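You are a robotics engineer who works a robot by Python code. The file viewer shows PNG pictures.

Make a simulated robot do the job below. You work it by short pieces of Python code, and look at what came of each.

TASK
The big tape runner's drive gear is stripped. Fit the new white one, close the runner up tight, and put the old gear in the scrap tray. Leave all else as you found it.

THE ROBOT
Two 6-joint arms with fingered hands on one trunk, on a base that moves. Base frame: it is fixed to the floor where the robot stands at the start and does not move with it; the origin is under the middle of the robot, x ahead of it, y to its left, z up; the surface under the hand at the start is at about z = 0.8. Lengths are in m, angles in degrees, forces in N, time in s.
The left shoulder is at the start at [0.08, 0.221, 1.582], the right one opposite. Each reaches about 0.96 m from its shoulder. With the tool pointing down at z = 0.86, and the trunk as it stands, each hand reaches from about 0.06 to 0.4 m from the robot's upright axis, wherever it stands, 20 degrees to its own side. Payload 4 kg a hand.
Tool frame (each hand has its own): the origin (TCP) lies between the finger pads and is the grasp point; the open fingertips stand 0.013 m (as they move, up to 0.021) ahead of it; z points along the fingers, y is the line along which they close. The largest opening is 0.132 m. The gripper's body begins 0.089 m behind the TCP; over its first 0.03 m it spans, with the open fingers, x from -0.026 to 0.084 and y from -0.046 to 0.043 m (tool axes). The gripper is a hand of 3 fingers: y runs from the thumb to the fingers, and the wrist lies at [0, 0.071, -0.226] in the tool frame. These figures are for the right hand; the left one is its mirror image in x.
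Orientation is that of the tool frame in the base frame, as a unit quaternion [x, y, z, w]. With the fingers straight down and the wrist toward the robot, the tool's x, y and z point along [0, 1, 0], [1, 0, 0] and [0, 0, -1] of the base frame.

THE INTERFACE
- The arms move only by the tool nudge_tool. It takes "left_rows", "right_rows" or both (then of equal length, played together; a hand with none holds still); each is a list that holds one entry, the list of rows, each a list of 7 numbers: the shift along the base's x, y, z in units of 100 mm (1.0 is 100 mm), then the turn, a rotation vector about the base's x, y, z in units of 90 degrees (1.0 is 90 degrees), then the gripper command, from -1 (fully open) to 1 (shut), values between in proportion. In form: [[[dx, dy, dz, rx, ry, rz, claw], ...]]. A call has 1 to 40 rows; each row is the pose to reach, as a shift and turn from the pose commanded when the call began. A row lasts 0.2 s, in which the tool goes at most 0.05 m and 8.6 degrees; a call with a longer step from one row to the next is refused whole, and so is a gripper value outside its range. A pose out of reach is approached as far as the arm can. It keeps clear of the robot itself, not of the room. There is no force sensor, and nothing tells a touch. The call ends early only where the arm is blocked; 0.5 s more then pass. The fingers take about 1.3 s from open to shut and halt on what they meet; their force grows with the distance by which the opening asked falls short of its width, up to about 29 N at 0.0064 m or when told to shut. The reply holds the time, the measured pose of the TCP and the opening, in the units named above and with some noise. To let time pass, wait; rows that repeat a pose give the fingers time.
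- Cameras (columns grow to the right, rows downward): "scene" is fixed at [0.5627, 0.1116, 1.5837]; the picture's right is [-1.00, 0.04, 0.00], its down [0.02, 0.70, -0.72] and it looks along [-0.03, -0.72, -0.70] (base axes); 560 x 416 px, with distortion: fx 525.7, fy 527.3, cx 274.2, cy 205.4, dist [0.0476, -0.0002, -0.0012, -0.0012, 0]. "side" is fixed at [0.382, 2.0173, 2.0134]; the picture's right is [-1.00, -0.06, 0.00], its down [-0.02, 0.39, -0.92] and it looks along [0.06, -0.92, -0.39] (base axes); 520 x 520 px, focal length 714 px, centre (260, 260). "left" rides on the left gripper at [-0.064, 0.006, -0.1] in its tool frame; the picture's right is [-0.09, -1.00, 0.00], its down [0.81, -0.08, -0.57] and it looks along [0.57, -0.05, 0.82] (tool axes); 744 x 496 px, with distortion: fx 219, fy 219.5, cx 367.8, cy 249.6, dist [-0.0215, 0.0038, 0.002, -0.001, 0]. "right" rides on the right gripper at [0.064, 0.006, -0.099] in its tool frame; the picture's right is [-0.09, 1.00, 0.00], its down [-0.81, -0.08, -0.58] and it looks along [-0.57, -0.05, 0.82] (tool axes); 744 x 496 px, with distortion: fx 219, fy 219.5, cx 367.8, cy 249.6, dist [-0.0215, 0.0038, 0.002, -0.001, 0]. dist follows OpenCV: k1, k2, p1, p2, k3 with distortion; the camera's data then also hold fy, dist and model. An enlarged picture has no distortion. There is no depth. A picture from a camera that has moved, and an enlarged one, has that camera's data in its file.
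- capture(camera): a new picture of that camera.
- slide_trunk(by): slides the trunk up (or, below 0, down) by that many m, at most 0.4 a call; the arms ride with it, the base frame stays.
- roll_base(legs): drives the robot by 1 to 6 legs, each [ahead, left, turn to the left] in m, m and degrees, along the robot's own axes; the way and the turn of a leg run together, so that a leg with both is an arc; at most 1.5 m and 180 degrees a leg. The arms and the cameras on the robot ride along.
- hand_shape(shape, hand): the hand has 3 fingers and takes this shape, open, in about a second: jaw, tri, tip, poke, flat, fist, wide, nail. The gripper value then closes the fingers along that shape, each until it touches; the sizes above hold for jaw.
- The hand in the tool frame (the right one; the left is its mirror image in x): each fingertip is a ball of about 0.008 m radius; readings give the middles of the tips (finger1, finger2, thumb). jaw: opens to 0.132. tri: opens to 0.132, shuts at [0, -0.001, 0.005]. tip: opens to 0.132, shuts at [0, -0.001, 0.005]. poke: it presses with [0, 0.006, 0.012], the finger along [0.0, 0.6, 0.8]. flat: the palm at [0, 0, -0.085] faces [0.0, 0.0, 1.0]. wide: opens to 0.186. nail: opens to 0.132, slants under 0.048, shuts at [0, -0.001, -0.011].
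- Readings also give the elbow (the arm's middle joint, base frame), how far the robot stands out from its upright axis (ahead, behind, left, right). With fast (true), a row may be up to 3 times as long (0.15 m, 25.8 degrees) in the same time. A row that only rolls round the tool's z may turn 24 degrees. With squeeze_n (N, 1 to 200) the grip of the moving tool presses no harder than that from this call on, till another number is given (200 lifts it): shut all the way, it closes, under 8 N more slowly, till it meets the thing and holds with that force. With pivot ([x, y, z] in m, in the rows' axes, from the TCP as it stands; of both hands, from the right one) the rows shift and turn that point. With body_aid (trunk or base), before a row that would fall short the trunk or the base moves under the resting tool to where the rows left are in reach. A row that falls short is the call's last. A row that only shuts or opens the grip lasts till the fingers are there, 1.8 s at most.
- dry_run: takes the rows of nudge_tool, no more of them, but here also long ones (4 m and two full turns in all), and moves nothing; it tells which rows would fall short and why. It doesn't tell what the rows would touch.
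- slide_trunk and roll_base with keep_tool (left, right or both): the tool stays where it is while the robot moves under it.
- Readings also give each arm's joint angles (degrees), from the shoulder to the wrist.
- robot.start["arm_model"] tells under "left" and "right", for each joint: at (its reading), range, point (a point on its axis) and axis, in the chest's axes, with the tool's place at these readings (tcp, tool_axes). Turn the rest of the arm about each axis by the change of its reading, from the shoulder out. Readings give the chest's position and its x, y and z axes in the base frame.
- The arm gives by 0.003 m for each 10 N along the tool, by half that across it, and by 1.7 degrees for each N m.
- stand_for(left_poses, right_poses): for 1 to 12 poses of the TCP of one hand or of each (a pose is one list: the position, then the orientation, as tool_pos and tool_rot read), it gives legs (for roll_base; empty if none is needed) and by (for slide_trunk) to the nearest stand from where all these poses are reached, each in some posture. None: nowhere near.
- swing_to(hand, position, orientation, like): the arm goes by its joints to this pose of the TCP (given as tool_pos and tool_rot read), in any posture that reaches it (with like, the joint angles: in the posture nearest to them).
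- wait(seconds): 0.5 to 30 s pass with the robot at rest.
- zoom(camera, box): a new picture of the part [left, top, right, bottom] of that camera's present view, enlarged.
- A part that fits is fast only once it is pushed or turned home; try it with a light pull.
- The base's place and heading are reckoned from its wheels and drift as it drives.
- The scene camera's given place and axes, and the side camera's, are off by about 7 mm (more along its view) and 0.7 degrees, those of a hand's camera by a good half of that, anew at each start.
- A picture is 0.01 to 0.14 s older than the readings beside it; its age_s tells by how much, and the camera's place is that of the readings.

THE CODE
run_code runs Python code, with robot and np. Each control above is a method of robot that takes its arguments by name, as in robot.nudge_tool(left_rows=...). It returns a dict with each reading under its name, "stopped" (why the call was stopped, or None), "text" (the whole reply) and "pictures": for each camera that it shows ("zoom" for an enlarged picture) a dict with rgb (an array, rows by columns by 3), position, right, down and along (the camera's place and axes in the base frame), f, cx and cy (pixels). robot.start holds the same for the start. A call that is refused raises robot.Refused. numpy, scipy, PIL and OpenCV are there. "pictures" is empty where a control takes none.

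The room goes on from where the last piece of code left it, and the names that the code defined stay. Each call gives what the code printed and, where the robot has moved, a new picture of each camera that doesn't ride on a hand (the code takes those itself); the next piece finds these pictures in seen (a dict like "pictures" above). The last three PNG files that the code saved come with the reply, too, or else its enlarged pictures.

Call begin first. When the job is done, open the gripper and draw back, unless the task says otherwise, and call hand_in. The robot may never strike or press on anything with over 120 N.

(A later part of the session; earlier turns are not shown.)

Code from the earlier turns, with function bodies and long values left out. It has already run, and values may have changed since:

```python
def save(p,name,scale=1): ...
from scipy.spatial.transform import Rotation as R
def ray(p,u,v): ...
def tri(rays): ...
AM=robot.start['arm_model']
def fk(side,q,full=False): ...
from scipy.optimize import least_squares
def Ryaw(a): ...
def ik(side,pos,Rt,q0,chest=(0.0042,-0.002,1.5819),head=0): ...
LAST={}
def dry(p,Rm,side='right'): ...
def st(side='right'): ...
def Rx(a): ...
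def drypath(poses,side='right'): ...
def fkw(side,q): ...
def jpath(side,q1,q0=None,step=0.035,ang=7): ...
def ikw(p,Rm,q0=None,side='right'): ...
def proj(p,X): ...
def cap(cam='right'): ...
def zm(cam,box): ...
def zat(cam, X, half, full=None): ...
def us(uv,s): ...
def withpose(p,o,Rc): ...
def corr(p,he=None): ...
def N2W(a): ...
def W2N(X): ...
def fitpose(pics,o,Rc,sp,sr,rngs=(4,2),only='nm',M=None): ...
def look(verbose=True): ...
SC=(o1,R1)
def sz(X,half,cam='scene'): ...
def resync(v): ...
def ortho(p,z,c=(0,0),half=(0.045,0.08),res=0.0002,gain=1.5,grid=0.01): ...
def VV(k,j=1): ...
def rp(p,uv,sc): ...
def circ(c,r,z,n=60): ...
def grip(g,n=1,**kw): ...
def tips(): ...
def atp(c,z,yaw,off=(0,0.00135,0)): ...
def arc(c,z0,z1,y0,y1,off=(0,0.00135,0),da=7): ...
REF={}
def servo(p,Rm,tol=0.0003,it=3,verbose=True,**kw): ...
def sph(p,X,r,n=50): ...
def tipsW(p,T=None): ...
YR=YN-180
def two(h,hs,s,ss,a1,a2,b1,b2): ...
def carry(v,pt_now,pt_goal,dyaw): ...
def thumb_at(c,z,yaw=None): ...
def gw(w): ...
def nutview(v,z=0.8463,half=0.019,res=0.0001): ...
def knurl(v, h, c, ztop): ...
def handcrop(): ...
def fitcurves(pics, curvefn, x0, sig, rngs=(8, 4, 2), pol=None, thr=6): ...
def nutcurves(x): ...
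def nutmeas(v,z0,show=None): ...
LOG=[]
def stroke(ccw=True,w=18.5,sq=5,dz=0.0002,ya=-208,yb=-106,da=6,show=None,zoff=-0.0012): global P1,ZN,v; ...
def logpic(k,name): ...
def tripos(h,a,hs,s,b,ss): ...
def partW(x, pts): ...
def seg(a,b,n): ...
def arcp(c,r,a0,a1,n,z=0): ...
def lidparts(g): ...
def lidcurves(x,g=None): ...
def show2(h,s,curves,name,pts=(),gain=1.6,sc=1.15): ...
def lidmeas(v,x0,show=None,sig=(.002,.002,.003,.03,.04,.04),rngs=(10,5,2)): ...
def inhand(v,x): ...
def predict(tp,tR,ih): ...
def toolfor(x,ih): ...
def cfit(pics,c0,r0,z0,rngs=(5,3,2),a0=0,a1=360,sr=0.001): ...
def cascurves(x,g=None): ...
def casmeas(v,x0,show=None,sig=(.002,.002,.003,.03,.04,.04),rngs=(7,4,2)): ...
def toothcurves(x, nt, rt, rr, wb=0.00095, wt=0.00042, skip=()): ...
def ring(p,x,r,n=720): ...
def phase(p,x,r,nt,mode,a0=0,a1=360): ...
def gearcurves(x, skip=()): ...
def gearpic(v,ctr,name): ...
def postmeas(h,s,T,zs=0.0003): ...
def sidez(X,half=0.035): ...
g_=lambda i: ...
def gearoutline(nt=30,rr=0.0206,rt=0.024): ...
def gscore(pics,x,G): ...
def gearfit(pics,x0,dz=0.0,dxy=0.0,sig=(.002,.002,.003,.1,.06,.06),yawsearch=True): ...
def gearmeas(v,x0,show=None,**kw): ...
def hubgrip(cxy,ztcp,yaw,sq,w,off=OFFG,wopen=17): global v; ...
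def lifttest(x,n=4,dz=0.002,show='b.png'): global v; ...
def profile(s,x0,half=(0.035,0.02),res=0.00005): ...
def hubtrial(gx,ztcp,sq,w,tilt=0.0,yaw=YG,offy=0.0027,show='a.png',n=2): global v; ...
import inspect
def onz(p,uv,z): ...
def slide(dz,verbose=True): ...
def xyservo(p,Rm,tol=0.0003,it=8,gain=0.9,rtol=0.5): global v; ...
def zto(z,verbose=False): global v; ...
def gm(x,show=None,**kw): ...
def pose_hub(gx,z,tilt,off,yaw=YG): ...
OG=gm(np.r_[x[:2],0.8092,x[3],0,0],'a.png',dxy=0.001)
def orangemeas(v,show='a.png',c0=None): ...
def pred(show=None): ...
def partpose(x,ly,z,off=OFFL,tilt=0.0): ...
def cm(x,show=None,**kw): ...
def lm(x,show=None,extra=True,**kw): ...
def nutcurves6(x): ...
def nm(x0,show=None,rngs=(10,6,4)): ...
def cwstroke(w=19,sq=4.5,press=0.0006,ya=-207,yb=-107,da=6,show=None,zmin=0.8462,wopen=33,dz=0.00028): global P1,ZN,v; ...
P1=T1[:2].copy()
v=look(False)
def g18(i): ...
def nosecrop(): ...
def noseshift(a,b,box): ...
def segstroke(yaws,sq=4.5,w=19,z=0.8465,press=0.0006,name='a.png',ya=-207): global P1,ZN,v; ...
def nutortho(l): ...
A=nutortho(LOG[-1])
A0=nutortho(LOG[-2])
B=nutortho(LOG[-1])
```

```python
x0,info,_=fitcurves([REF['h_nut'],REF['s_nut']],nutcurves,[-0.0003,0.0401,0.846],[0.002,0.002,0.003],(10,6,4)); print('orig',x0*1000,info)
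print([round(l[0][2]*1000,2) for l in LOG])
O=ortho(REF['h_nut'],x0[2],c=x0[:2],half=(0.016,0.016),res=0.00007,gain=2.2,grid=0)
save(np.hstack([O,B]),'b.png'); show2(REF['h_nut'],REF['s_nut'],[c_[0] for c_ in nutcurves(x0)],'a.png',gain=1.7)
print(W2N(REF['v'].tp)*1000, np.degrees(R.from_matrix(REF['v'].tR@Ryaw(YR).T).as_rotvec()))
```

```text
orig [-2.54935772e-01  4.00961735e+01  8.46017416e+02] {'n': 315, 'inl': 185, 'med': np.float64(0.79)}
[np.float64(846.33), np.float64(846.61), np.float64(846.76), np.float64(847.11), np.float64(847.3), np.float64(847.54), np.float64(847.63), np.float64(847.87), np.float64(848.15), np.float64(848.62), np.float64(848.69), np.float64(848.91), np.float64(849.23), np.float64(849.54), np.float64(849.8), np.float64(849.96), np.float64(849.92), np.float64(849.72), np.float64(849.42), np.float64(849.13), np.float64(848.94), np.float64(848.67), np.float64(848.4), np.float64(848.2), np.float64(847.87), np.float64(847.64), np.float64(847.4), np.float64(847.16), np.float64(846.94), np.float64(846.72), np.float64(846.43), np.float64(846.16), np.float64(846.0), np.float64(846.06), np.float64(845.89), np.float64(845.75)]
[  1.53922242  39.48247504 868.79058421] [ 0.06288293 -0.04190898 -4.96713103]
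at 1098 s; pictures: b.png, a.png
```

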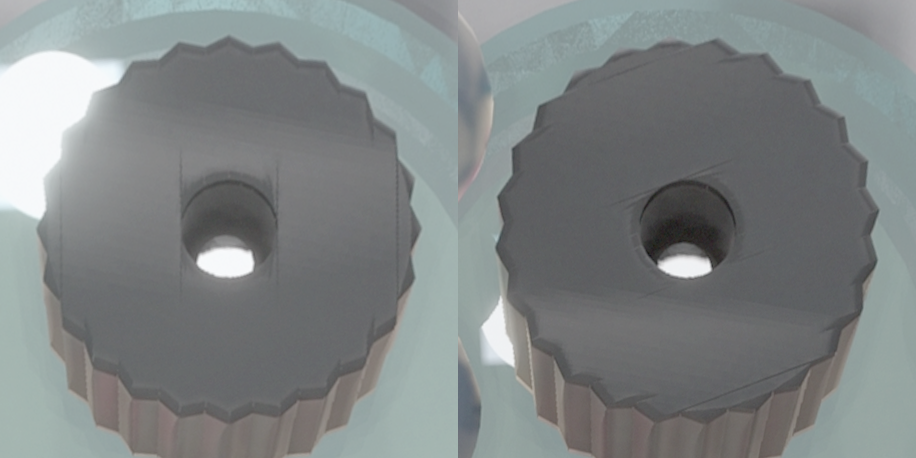

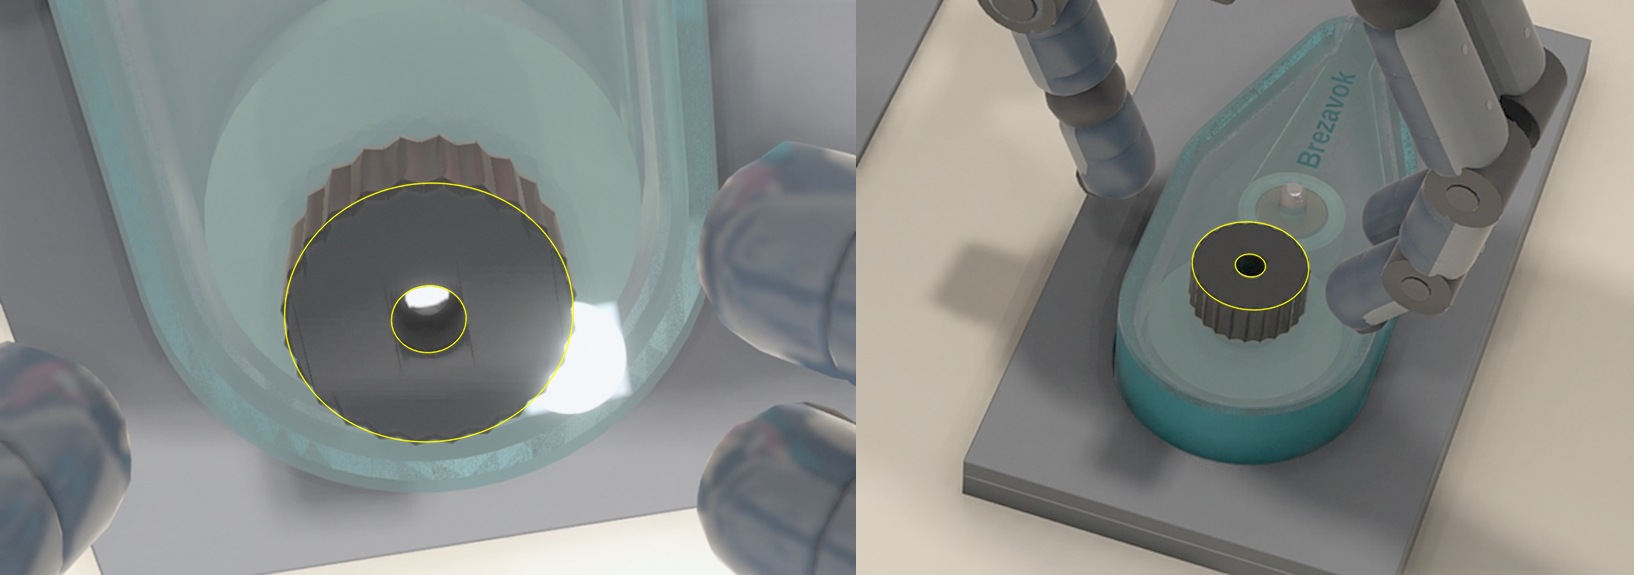

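```python
H,S=segstroke([-175,-183,-191,-199,-207],sq=7,w=17,press=0.0012)
C_=nutortho(LOG[-1]); l1=lidmeas(v,np.r_[P1,0.831,np.radians(-1),0,0])
save(np.hstack([A,B,C_]),'b.png')
```

```text
-183 w 0.0213 [[12.0, 17.5, 5.3], [-12.8, 17.8, 5.5], [0.8, -17.3, 2.2]]
-191 w 0.0213 [[12.6, 16.1, 4.1], [-12.8, 17.8, 5.5], [0.8, -17.3, 2.2]]
-199 w 0.0178 [[11.8, 15.6, 3.9], [-11.6, 14.9, 4.8], [0.1, -16.1, 3.4]]
-207 w 0.0175 [[11.6, 14.4, 5.7], [-12.0, 15.9, 4.4], [-0.4, -17.2, 3.0]]
nut [2.9000e-01 4.0760e+01 8.4587e+02] {'n': 308, 'inl': 189, 'med': np.float64(0.7)}
lid [6.2000e-01 4.0730e+01 8.3089e+02] yaw,pitch,roll [-1.1  -0.1  -0.17] {'n': 145, 'inl': 114, 'med': np.float64(0.24)}
at 1107 s; pictures: scene, side, a.png, b.png
```

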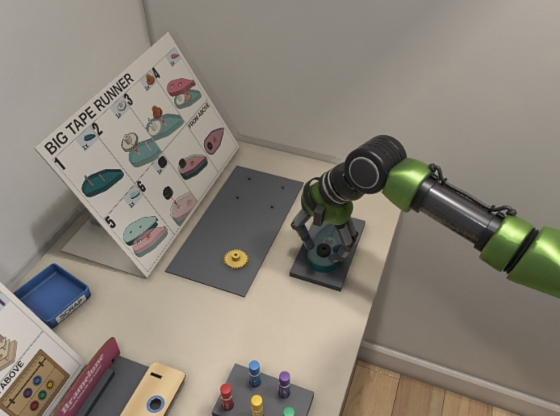

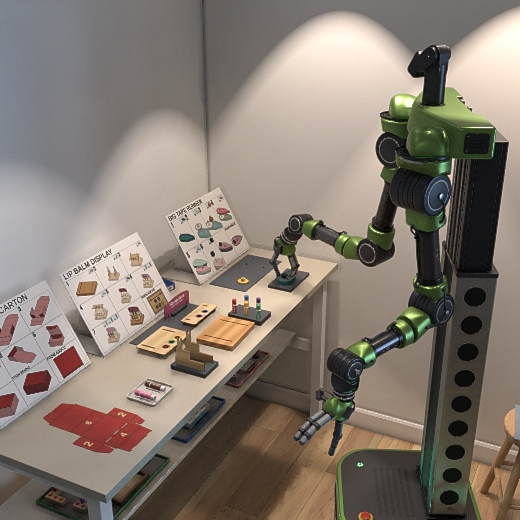

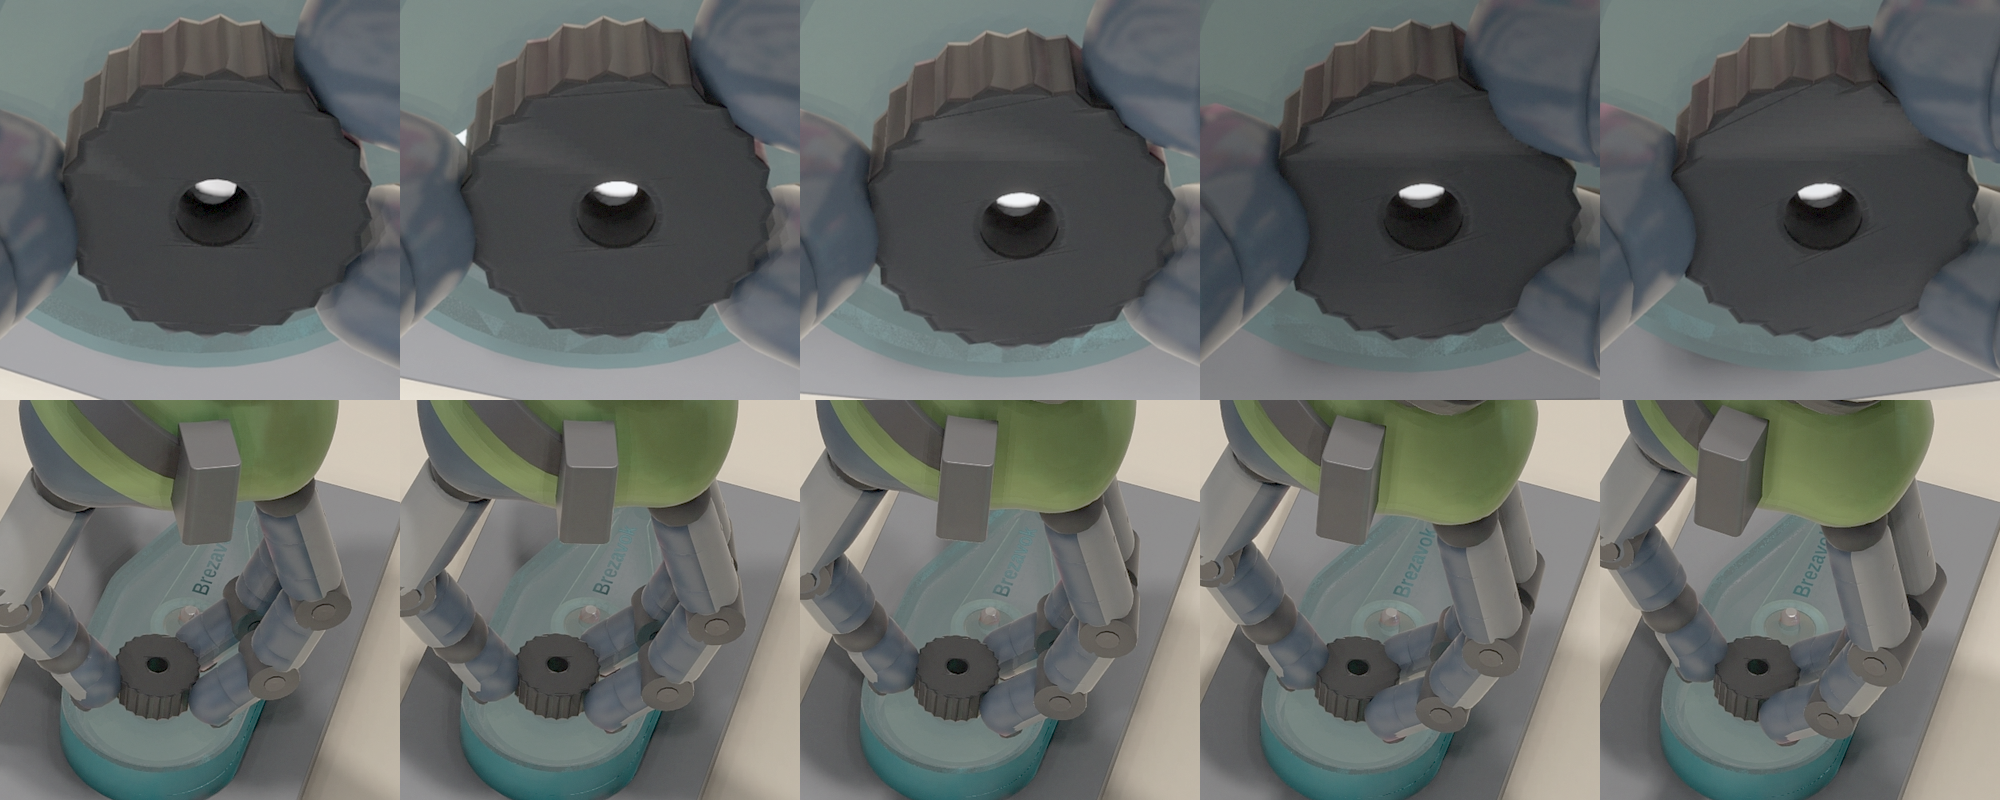

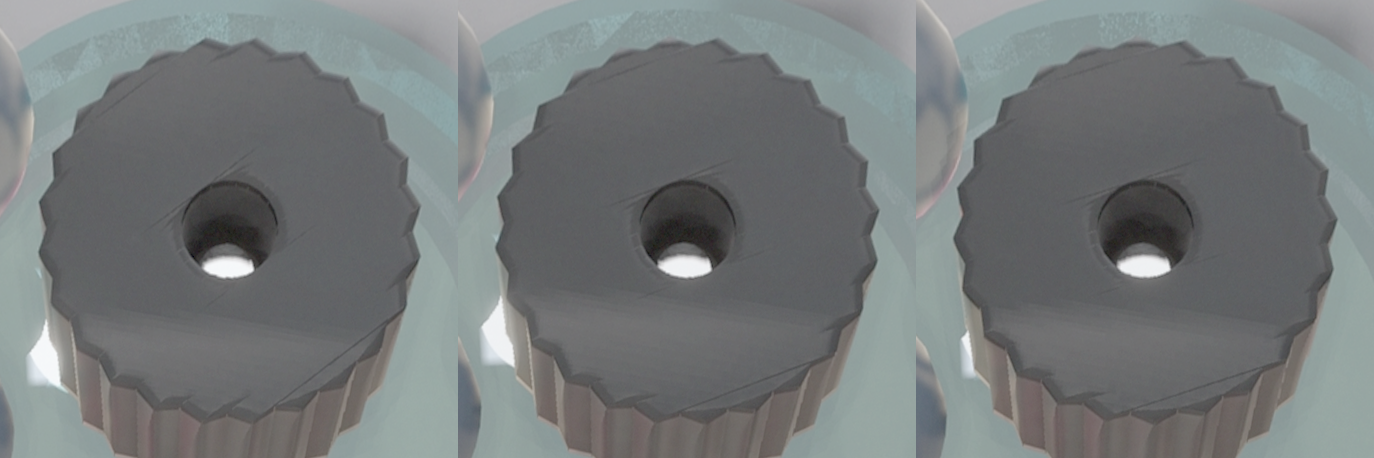

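```python
grip(gw(44),2); slide(0.045,False); v=look(); resync(v)
lf=lidmeas(v,np.r_[P1,0.831,np.radians(-1),0,0],'a.png'); nf,h,s=nutmeas(v,0.8458)
p=robot.zoom(camera='scene',box=[0,130,220,400])['pictures']['zoom']; p2=robot.zoom(camera='side',box=[110,170,290,330])['pictures']['zoom']
save(p,'b.png',2); save(p2,'c.png',2); print(p['rgb'].shape,p2['rgb'].shape); st(); print(LAST['text'])
```

```text
tool(N) mm [  2.91  40.17 889.68] true-cmd(N) [ 0.82  0.28 -0.62] rot [0.06 0.09 0.12] {'d': array([-0.17, -0.91, -0.85]), 'dr': array([-0.06,  0.03, -0.01]), 'sd': array([0.12, 0.23, 0.13]), 'n': 221, 'med': np.float64(0.04)}
lid [6.900e-01 4.168e+01 8.301e+02] yaw,pitch,roll [-1.18 -1.31  0.15] {'n': 188, 'inl': 179, 'med': np.float64(0.25)}
nut [2.3000e-01 4.0810e+01 8.4599e+02] {'n': 314, 'inl': 193, 'med': np.float64(0.73)}
(414, 560, 3) (520, 520, 3)
right meas [ 0.4519 -0.5262  0.8909] err mm [-0.3  0.9  1.2] rot err [ 0.01  0.   -0.03] w 0.0443 q [41.7, 4.7, 0.0, 93.0, 11.1, -59.1, 162.8] chest [0.002, -0.0015, 1.4777] t 1108.6
clock: 1108.6
left_tool_pos: [0.335, 0.4397, 0.8306]
left_tool_rot: [0.398, 0.851, 0.309, 0.145]
left_grip_width: 0.132
left_shape: jaw
left_fingertips: [[-0.0121, 0.073, 0.005], [0.012, 0.0747, 0.0054], [-0.0006, -0.0745, 0.0037]]
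left_joint angles: [41.3, -20.3, 0.0, 105.6, 0.1, -85.3, -1.5]
left_elbow: [0.011, 0.1596, 1.1147]
right_tool_pos: [0.4519, -0.5262, 0.8909]
right_tool_rot: [-0.523, 0.852, 0.001, 0.0]
right_grip_width: 0.0443
right_shape: jaw
right_fingertips: [[0.0115, 0.0294, 0.0045], [-0.012, 0.0305, 0.0048], [0.0006, -0.031, 0.0037]]
right_joint angles: [41.7, 4.7, 0.0, 93.0, 11.1, -59.1, 162.8]
right_elbow: [0.1293, -0.2669, 1.1082]
trunk travel left (down, up): [-0.734, 0.106]
robot x, y, heading: [-0.0007, -0.0011, 0.0]
stands out: [0.519, 0.29, 0.5, 0.609]
chest position: [0.002, -0.0015, 1.4777]
chest axes: [[1.0, 0.0, -0.0013], [0.0, 1.0, 0.0005], [0.0013, -0.0005, 1.0]]
at 1109 s; pictures: scene, side, a.png, b.png, c.png
```

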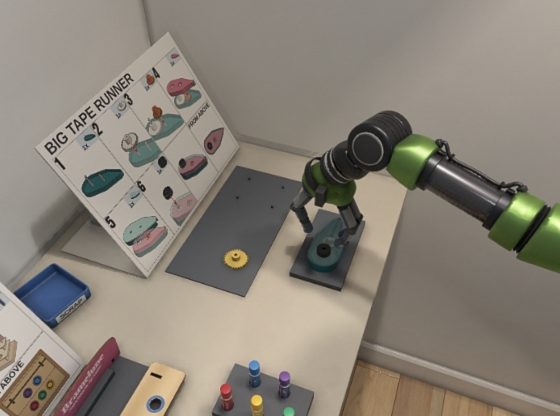

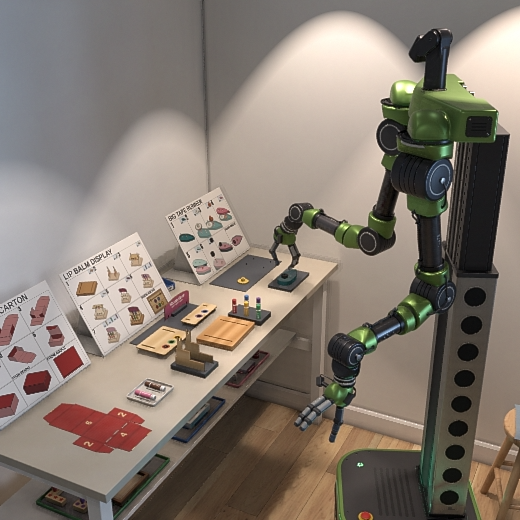

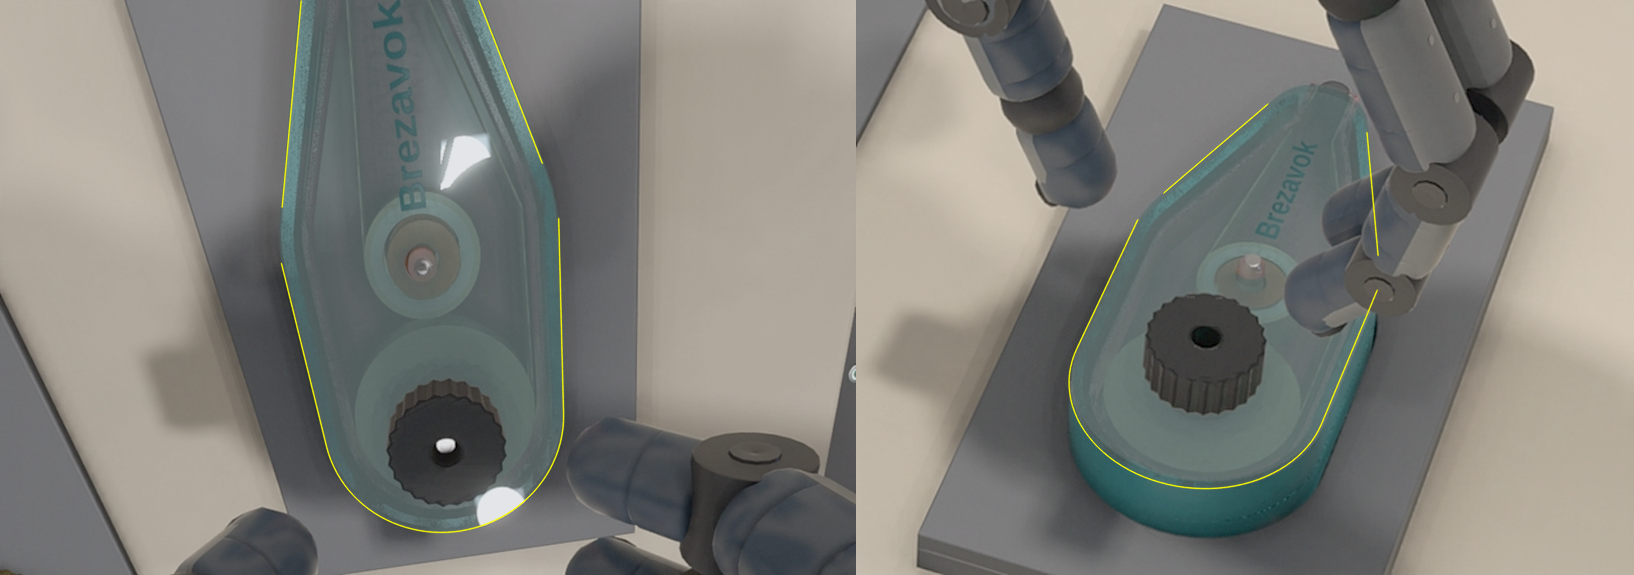

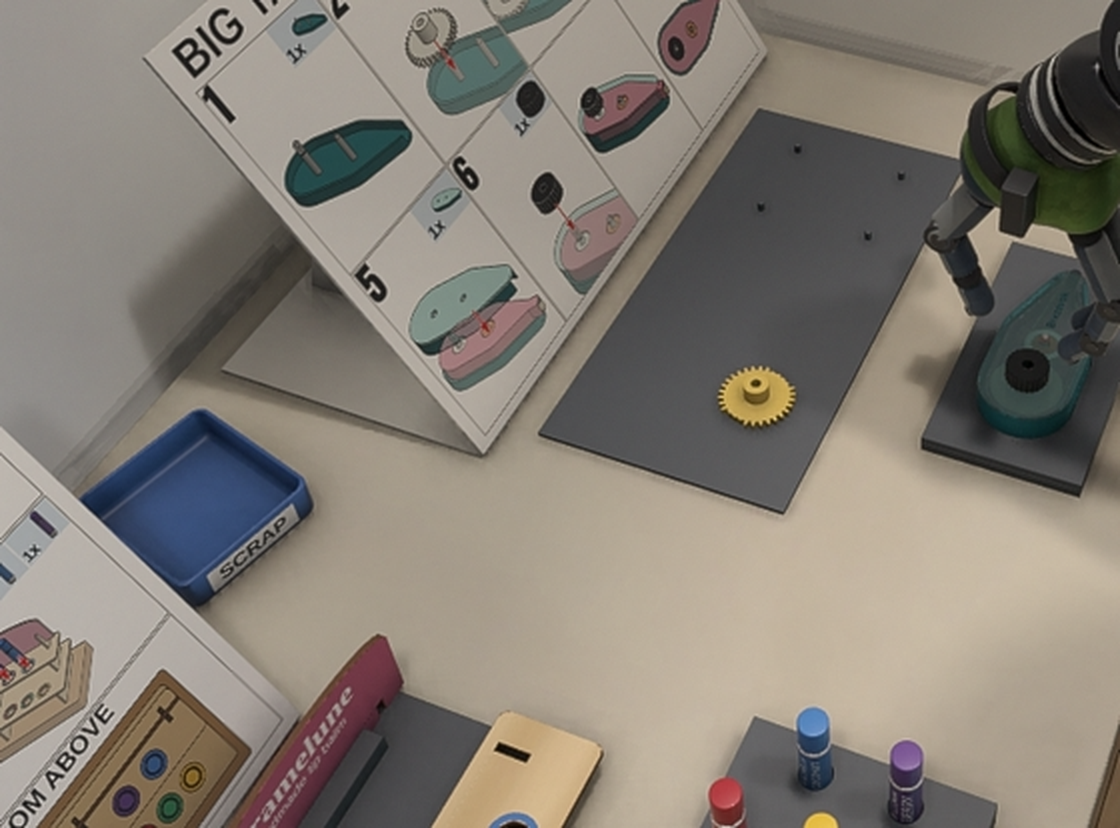

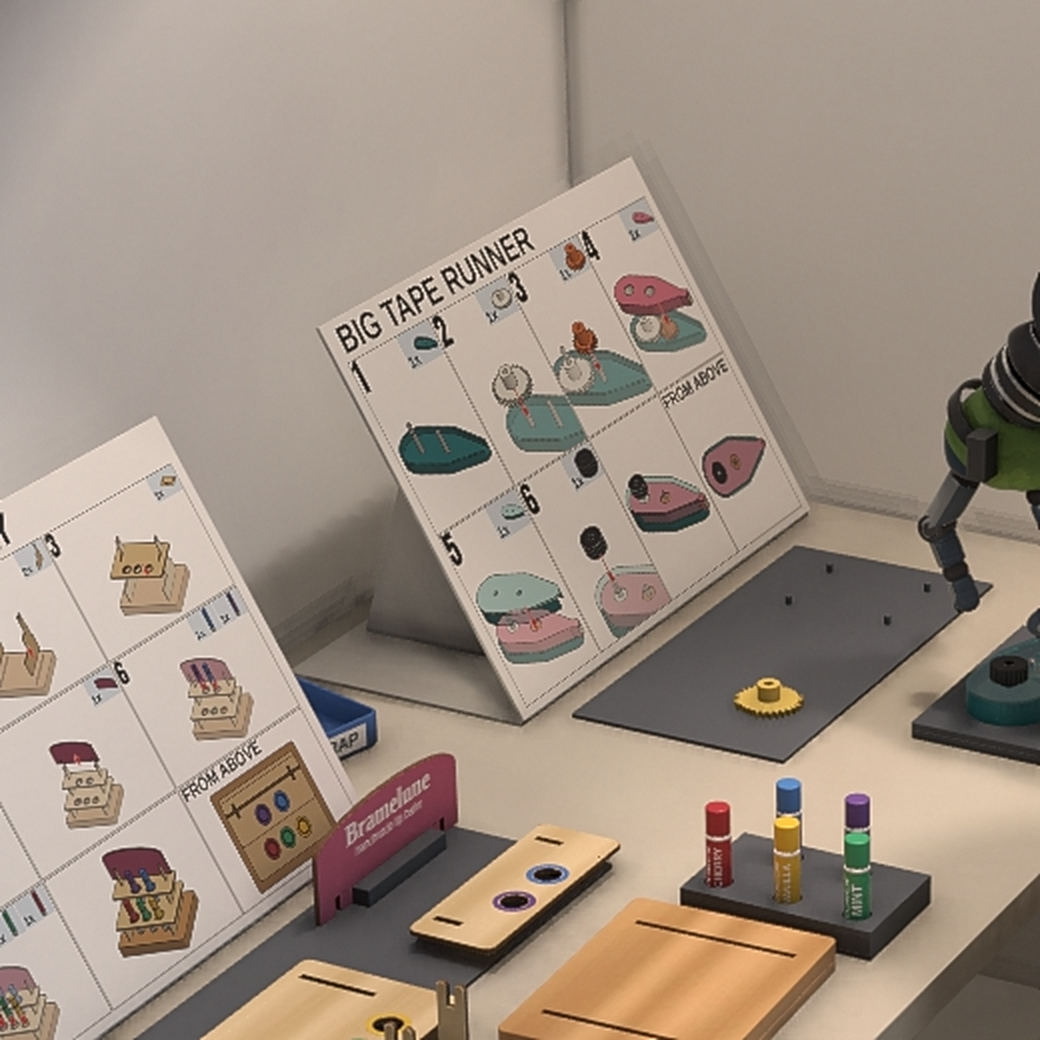

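```python
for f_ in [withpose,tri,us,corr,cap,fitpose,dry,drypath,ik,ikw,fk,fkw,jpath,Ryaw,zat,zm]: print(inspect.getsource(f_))
PS=withpose(p,*SC); PD=withpose(p2,*SD)
def T2v(a,b):
    o1,d1=ray(PS,a[0]/2-0.25,a[1]/2-0.25); o2,d2=ray(PD,b[0]/2-0.25,b[1]/2-0.25)
    t=np.linalg.lstsq(np.c_[d1,-d2],o2-o1,rcond=None)[0]; A_=o1+t[0]*d1; B_=o2+t[1]*d2; return (A_+B_)/2,np.linalg.norm(A_-B_)
for n_,a,b in [('tape TL',(147,58),(320,327)),('tape BL',(484,452),(523,718)),('tape BR',(767,52),(809,510)),('tray front-right rim',(306,482),(376,711)),('pink top',(383,636),(453,756)),('blue balm',(814,716),(789,784)),('purple',(907,750),(858,800)),('red',(727,789),(718,808)),('mat corner',(540,434),(574,715))]:
    X,e=T2v(a,b); print(n_,X.round(3),(W2N(X)*1000).round(0),round(e*1000,1))
for n_,a,z in [('foot back',(222,371),0.803),('tray c1',(200,408),0.825),('tray c2',(306,482),0.825),('tray c3',(192,588),0.825),('tray c4',(78,500),0.825),('tray bottom c2',(313,505),0.8),('tray bottom c3',(200,605),0.8),('balm board BR',(299,717),0.803)]:
    X=onz(PS,(a[0]/2-.25,a[1]/2-.25),z); print(n_,X.round(3),(W2N(X)*1000).round(0))
for z in [1.08,1.1,1.12]: X=onz(PD,(158/2,417/2),z); print('balm TR at z',z,(W2N(X)*1000).round(0))
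```

```text
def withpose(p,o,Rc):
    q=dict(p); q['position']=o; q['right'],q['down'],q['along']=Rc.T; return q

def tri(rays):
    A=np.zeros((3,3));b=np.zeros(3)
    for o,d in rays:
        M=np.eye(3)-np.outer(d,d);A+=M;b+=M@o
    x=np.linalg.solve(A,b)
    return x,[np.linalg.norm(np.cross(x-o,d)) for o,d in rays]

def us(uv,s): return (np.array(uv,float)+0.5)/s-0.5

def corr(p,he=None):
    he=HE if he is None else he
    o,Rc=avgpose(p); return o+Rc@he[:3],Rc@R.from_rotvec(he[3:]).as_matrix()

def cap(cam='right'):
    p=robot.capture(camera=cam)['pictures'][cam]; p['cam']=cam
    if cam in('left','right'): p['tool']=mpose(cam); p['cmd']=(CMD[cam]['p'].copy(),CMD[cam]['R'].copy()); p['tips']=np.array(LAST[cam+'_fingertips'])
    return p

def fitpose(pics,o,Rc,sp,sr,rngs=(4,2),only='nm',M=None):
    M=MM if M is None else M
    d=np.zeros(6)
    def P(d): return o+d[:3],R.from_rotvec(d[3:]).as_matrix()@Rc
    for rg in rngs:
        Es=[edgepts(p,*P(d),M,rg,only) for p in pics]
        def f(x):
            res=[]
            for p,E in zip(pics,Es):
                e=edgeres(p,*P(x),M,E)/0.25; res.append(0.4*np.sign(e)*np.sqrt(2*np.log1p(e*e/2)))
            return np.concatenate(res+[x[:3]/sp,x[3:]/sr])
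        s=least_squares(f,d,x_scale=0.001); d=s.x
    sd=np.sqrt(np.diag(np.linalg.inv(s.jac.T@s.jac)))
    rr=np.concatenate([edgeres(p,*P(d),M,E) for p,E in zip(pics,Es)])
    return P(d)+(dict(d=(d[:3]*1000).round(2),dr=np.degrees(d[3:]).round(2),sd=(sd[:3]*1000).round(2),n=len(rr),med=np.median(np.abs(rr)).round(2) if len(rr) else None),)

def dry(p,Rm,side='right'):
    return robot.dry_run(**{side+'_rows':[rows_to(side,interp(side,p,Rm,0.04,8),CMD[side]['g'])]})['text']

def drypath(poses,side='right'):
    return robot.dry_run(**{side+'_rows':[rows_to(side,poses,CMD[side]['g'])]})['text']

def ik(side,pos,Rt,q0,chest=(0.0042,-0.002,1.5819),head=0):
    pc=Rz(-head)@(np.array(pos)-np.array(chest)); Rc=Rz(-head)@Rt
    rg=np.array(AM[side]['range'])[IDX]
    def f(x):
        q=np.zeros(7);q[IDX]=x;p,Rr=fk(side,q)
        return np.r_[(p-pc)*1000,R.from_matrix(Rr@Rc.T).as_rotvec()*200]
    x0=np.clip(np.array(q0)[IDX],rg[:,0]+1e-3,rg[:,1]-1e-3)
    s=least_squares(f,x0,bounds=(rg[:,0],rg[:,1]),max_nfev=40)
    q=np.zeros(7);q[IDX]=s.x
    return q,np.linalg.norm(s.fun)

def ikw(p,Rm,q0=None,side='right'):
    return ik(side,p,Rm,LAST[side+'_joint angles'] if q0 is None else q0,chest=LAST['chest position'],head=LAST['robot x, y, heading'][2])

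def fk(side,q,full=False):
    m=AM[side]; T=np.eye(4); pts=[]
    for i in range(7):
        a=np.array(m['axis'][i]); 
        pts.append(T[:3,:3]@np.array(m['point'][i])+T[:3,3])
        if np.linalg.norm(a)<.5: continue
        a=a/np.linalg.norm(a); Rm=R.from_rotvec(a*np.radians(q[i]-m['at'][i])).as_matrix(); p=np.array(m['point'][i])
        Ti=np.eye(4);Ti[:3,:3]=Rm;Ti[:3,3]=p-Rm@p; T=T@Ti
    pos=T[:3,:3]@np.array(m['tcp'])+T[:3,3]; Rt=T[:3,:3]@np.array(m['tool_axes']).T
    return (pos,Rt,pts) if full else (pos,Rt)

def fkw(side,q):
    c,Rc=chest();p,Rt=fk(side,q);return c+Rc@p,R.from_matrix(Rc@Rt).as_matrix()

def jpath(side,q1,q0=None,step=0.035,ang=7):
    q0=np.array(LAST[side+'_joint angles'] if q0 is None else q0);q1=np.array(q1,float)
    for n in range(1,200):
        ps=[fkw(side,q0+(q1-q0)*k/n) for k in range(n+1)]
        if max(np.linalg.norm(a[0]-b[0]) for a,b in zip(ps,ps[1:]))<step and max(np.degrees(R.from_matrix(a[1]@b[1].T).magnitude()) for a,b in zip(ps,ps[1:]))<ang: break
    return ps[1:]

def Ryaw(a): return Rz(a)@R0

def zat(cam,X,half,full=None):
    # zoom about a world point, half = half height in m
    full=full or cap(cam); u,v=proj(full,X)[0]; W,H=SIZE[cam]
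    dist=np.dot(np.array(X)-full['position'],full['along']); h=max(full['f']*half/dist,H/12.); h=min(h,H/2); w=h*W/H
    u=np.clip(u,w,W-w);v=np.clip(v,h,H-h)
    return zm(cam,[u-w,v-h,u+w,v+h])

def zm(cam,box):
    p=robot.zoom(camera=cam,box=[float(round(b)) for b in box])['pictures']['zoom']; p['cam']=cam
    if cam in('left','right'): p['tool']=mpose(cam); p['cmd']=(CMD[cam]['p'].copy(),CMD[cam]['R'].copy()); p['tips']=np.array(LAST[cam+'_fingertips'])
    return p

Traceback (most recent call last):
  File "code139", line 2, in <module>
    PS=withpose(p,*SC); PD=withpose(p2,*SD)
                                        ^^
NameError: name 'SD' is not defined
at 1109 s; pictures: none, as the robot has not moved
```

```python
PS=withpose(p,*SC)
o0=np.array(p2['position']); R0s=np.c_[p2['right'],p2['down'],p2['along']]
pts3=[N2W([0.273,0.165,0.803]),N2W([0.108,0.165,0.803]),N2W([0.273,-0.165,0.803]),N2W([0.108,-0.165,0.803]),N2W([0.05,0.09,0.8115]),N2W([OG[0],OG[1],0.8202])]
uv2=np.array([(574,715),(783,759),(795,546),(993,584),(913,722),(769,683)])/2-0.25
def fres(d):
    q=withpose(p2,o0+d[:3],R.from_rotvec(d[3:]).as_matrix()@R0s); return np.r_[(proj(q,np.array(pts3))-uv2).ravel()/0.7,d[:3]/0.007,d[3:]/0.012]
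s_=least_squares(fres,np.zeros(6),x_scale=0.005); print(s_.x.round(4),s_.fun.round(1))
SD=(o0+s_.x[:3],R.from_rotvec(s_.x[3:]).as_matrix()@R0s); Sd=cap('side'); PD=withpose(p2,*SD)
def T2v(a,b):
    X,e=tri([ray(PS,a[0]/2-0.25,a[1]/2-0.25),ray(PD,b[0]/2-0.25,b[1]/2-0.25)]); return X,e[0]*2
for n_,a,b in [('tape TL',(147,58),(320,327)),('tape BL',(484,452),(523,718)),('tape BR',(767,52),(809,510)),('tray front-right rim',(306,482),(376,711)),('pink top',(383,636),(453,756)),('blue balm',(814,716),(789,784)),('purple',(907,750),(858,800)),('red',(727,789),(718,808)),('mat corner',(540,434),(574,715))]:
    X,e=T2v(a,b); print(n_,X.round(3),(W2N(X)*1000).round(0),round(e*1000,1))
for n_,a,z in [('foot back',(222,371),0.803),('tray c1',(200,408),0.825),('tray c2',(306,482),0.825),('tray c3',(192,588),0.825),('tray c4',(78,500),0.825),('tray bottom c2',(313,505),0.8),('tray bottom c3',(200,605),0.8),('balm board BR',(299,717),0.803)]:
    X=onz(PS,(a[0]/2-.25,a[1]/2-.25),z); print(n_,X.round(3),(W2N(X)*1000).round(0))
for z in [1.06,1.08,1.1,1.12]: X=onz(PD,(158/2,417/2),z); print('balm TR at z',z,(W2N(X)*1000).round(0))
for s in ['right']:
    print(AM[s])
```

```text
[ 0.0002  0.0074 -0.0016  0.0059 -0.006  -0.001 ] [-1.5 -0.5  1.3  1.  -0.1 -0.4  0.7 -0.3 -0.7 -0.1  0.3  0.3  0.   1.1
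 -0.2  0.5 -0.5 -0.1]
tape TL [ 0.915 -0.558  1.068] [ 441.  194. 1068.] 1.3
tape BL [ 0.78  -0.501  0.808] [294. 193. 808.] 2.2
tape BR [ 0.614 -0.885  0.806] [ 292. -225.  806.] 0.2
tray front-right rim [ 0.874 -0.468  0.826] [368. 260. 826.] 1.8
pink top [ 0.802 -0.348  0.853] [254. 343. 853.] 1.4
blue balm [ 0.58  -0.286  0.869] [ 26. 313. 869.] 1.5
purple [ 0.536 -0.267  0.868] [-23. 313. 868.] 1.3
red [ 0.621 -0.249  0.869] [ 49. 362. 869.] 1.7
mat corner [ 0.748 -0.517  0.804] [271. 166. 804.] 0.5
foot back [ 0.955 -0.575  0.803] [484. 194. 803.]
tray c1 [ 0.95  -0.527  0.825] [461. 236. 825.]
tray c2 [ 0.874 -0.469  0.825] [368. 260. 825.]
tray c3 [ 0.921 -0.399  0.825] [383. 343. 825.]
tray c4 [ 1.002 -0.461  0.825] [483. 318. 825.]
tray bottom c2 [ 0.876 -0.471  0.8  ] [371. 259. 800.]
tray bottom c3 [ 0.925 -0.404  0.8  ] [390. 339. 800.]
balm board BR [ 0.853 -0.331  0.803] [295. 378. 803.]
balm TR at z 1.06 [ 453.  363. 1060.]
balm TR at z 1.08 [ 421.  405. 1080.]
balm TR at z 1.1 [ 389.  446. 1100.]
balm TR at z 1.12 [ 357.  488. 1120.]
{'at': [38.93, 17.96, 0.0, 66.09, -26.35, -114.62, -43.43], 'range': [[-107.0, 107.0], [-66.0, 124.0], [0.0, 0.0], [2.0, 147.0], [-164.0, 164.0], [-115.0, 115.0], [-172.0, 172.0]], 'point': [[0.0758, -0.2182, 0.1043], [0.076, -0.2184, 0.0007], [0.1033, -0.2404, -0.1062], [0.1949, -0.3143, -0.3439], [0.2767, -0.3803, -0.3927], [0.4567, -0.5256, -0.4161], [0.4119, -0.5258, -0.4699]], 'axis': [[0.0025, -0.0015, -1.0], [-0.6283, -0.778, -0.0004], [0.0, 0.0, 0.0], [-0.6283, -0.778, -0.0004], [0.774, -0.6251, -0.1007], [-0.5283, -0.7254, 0.4413], [-0.6396, -0.0017, -0.7687]], 'slides': [False, False, False, False, False, False, False], 'tcp': [0.3869, -0.5261, -0.642], 'tool_axes': [[-0.0001, 1.0, -0.0021], [1.0, 0.0001, 0.0041],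 [0.0041, -0.0021, -1.0]]}
at 1109 s; pictures: none, as the robot has not moved
```

```python
pl=cap('left'); save(pl,'a.png',1.6)
pz=zm('side',[200,300,520,520]); save(pz,'b.png',2)
pr=cap('right'); save(pr,'c.png',1.6)
print(pl['position'],pl['along'])
```

```text
[0.3315 0.3505 0.9093] [ 0.0043  0.7499 -0.6615]
at 1109 s; pictures: a.png, b.png, c.png
```

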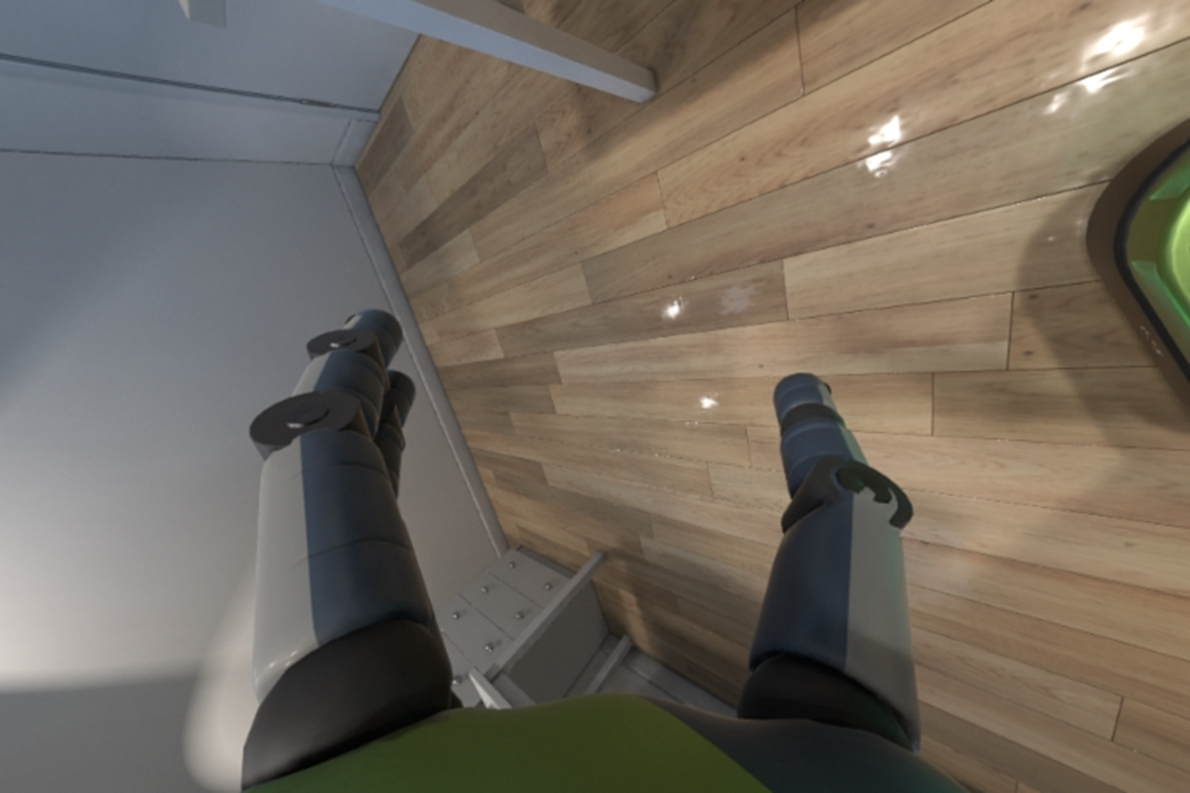

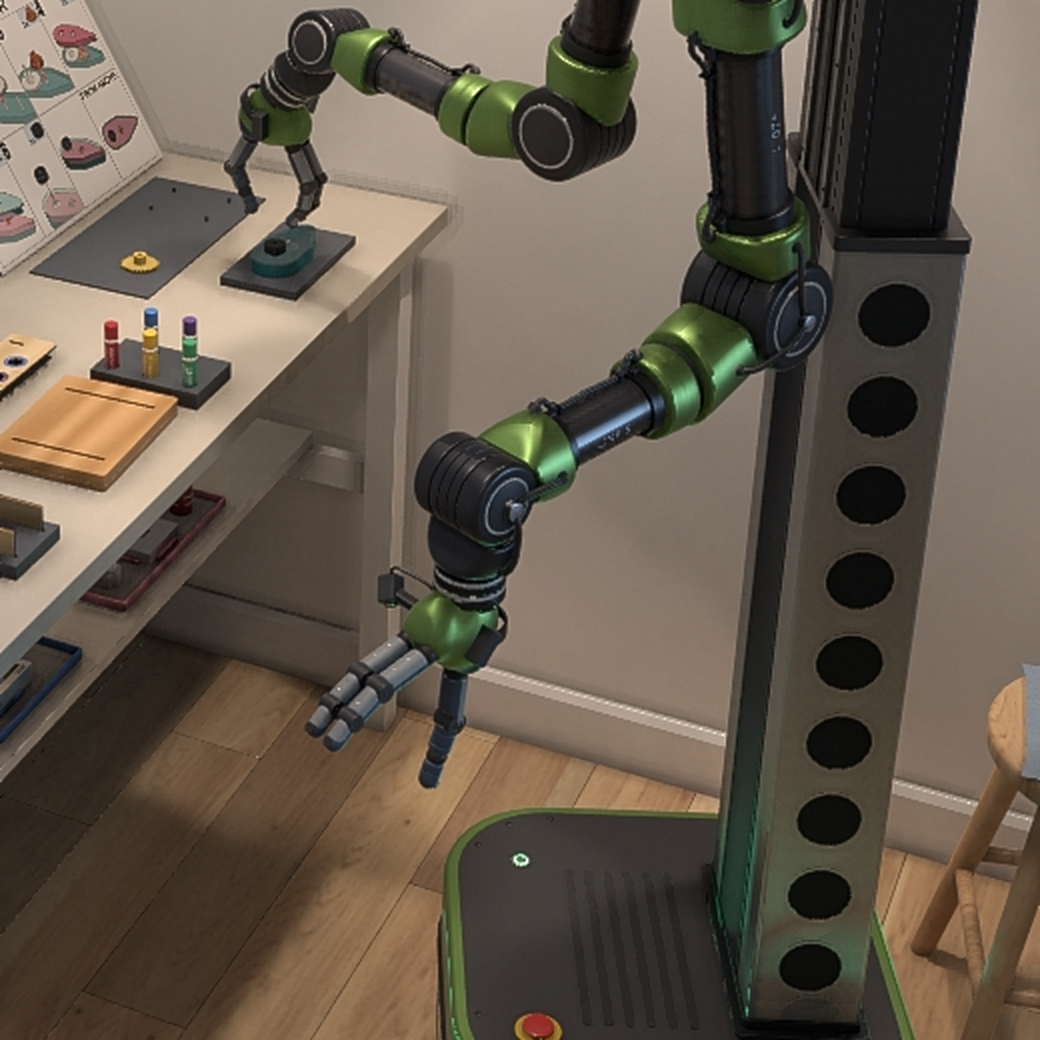

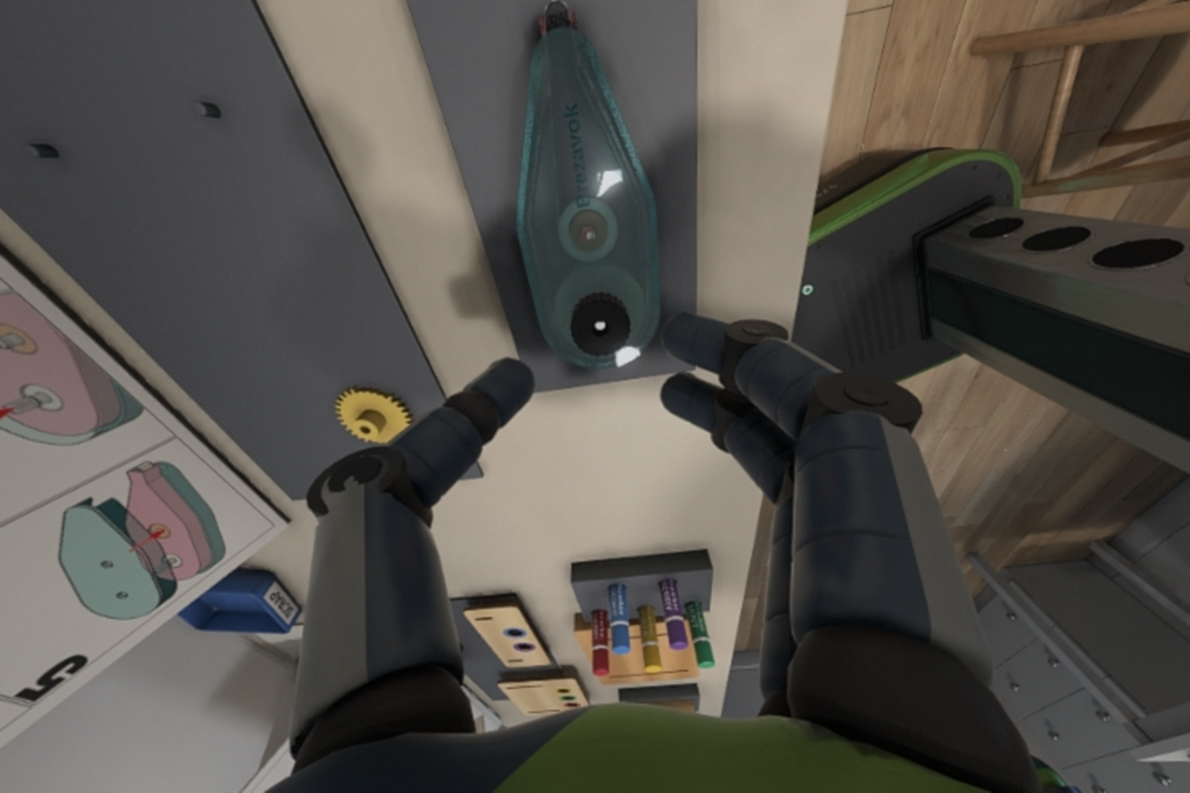

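```python
PZ=withpose(pz,*SD)
def sp(uv,z): return onz(PZ,(uv[0]/2-.25,uv[1]/2-.25),z)
X,e=tri([ray(PZ,520/2,860/2),ray(pr,807/1.6,290/1.6)]); print('base light',X.round(3),e)
zb=X[2]
for uv in [(441,960),(447,860),(470,826),(520,809),(650,813)]: print(uv,sp(uv,zb).round(3),(W2N(sp(uv,zb))*1000).round(0))
for z in [0.3,0.4,0.5,0.55]: print('shelf corner',z,(W2N(sp((312,432),z))*1000).round(0),(W2N(sp((0,765),z))*1000).round(0))
print('leg foot',(W2N(sp((385,730),0))*1000).round(0))
def tray_pose(tilt,yaw,z=0.8255,cxy=(0.420,0.298)):
    Rm=Ryaw(yaw)@Rx(tilt); return N2W([cxy[0],cxy[1],z-0.015])-Rm@np.array([0,0.003,0.015]),Rm
for d in [0.12,0.15,0.18]:
  for zc in [1.22,1.30,1.38]:
    for tilt in [-3,10,20]:
        for sg in [1,-1]:
            if tilt==-3 and sg==-1: continue
            p_,Rm=tray_pose(tilt*sg,-200)
            q,err=ik('right',p_,Rm,[20,50,0,40,10,-50,170],chest=(d+0.002,-0.001,zc))
            if err<1: print(d,zc,tilt*sg,q.round(0),round(err,2),(W2N(fk('right',q,True)[2][3]+[d,0,zc])*1000).round(0),(W2N(fk('right',q,True)[2][5]+[d,0,zc])*1000).round(0))
```

```text
base light [ 0.151 -0.134  0.253] [np.float64(0.0025869097190736835), np.float64(0.0025869097190737555)]
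(441, 960) [0.25  0.036 0.253] [-404.  478.  253.]
(447, 860) [ 0.237 -0.129  0.253] [-351.  321.  253.]
(470, 826) [ 0.208 -0.191  0.253] [-354.  253.  253.]
(520, 809) [ 0.148 -0.226  0.253] [-396.  198.  253.]
(650, 813) [-0.005 -0.226  0.253] [-535.  137.  253.]
shelf corner 0.3 [ 162. -448.  300.] [166. 450. 300.]
shelf corner 0.4 [  91. -284.  400.] [ 94. 561. 400.]
shelf corner 0.5 [  19. -120.  500.] [ 22. 673. 500.]
shelf corner 0.55 [-17. -38. 550.] [-14. 729. 550.]
leg foot [ -68. -196.    0.]
at 1109 s; pictures: none, as the robot has not moved
```

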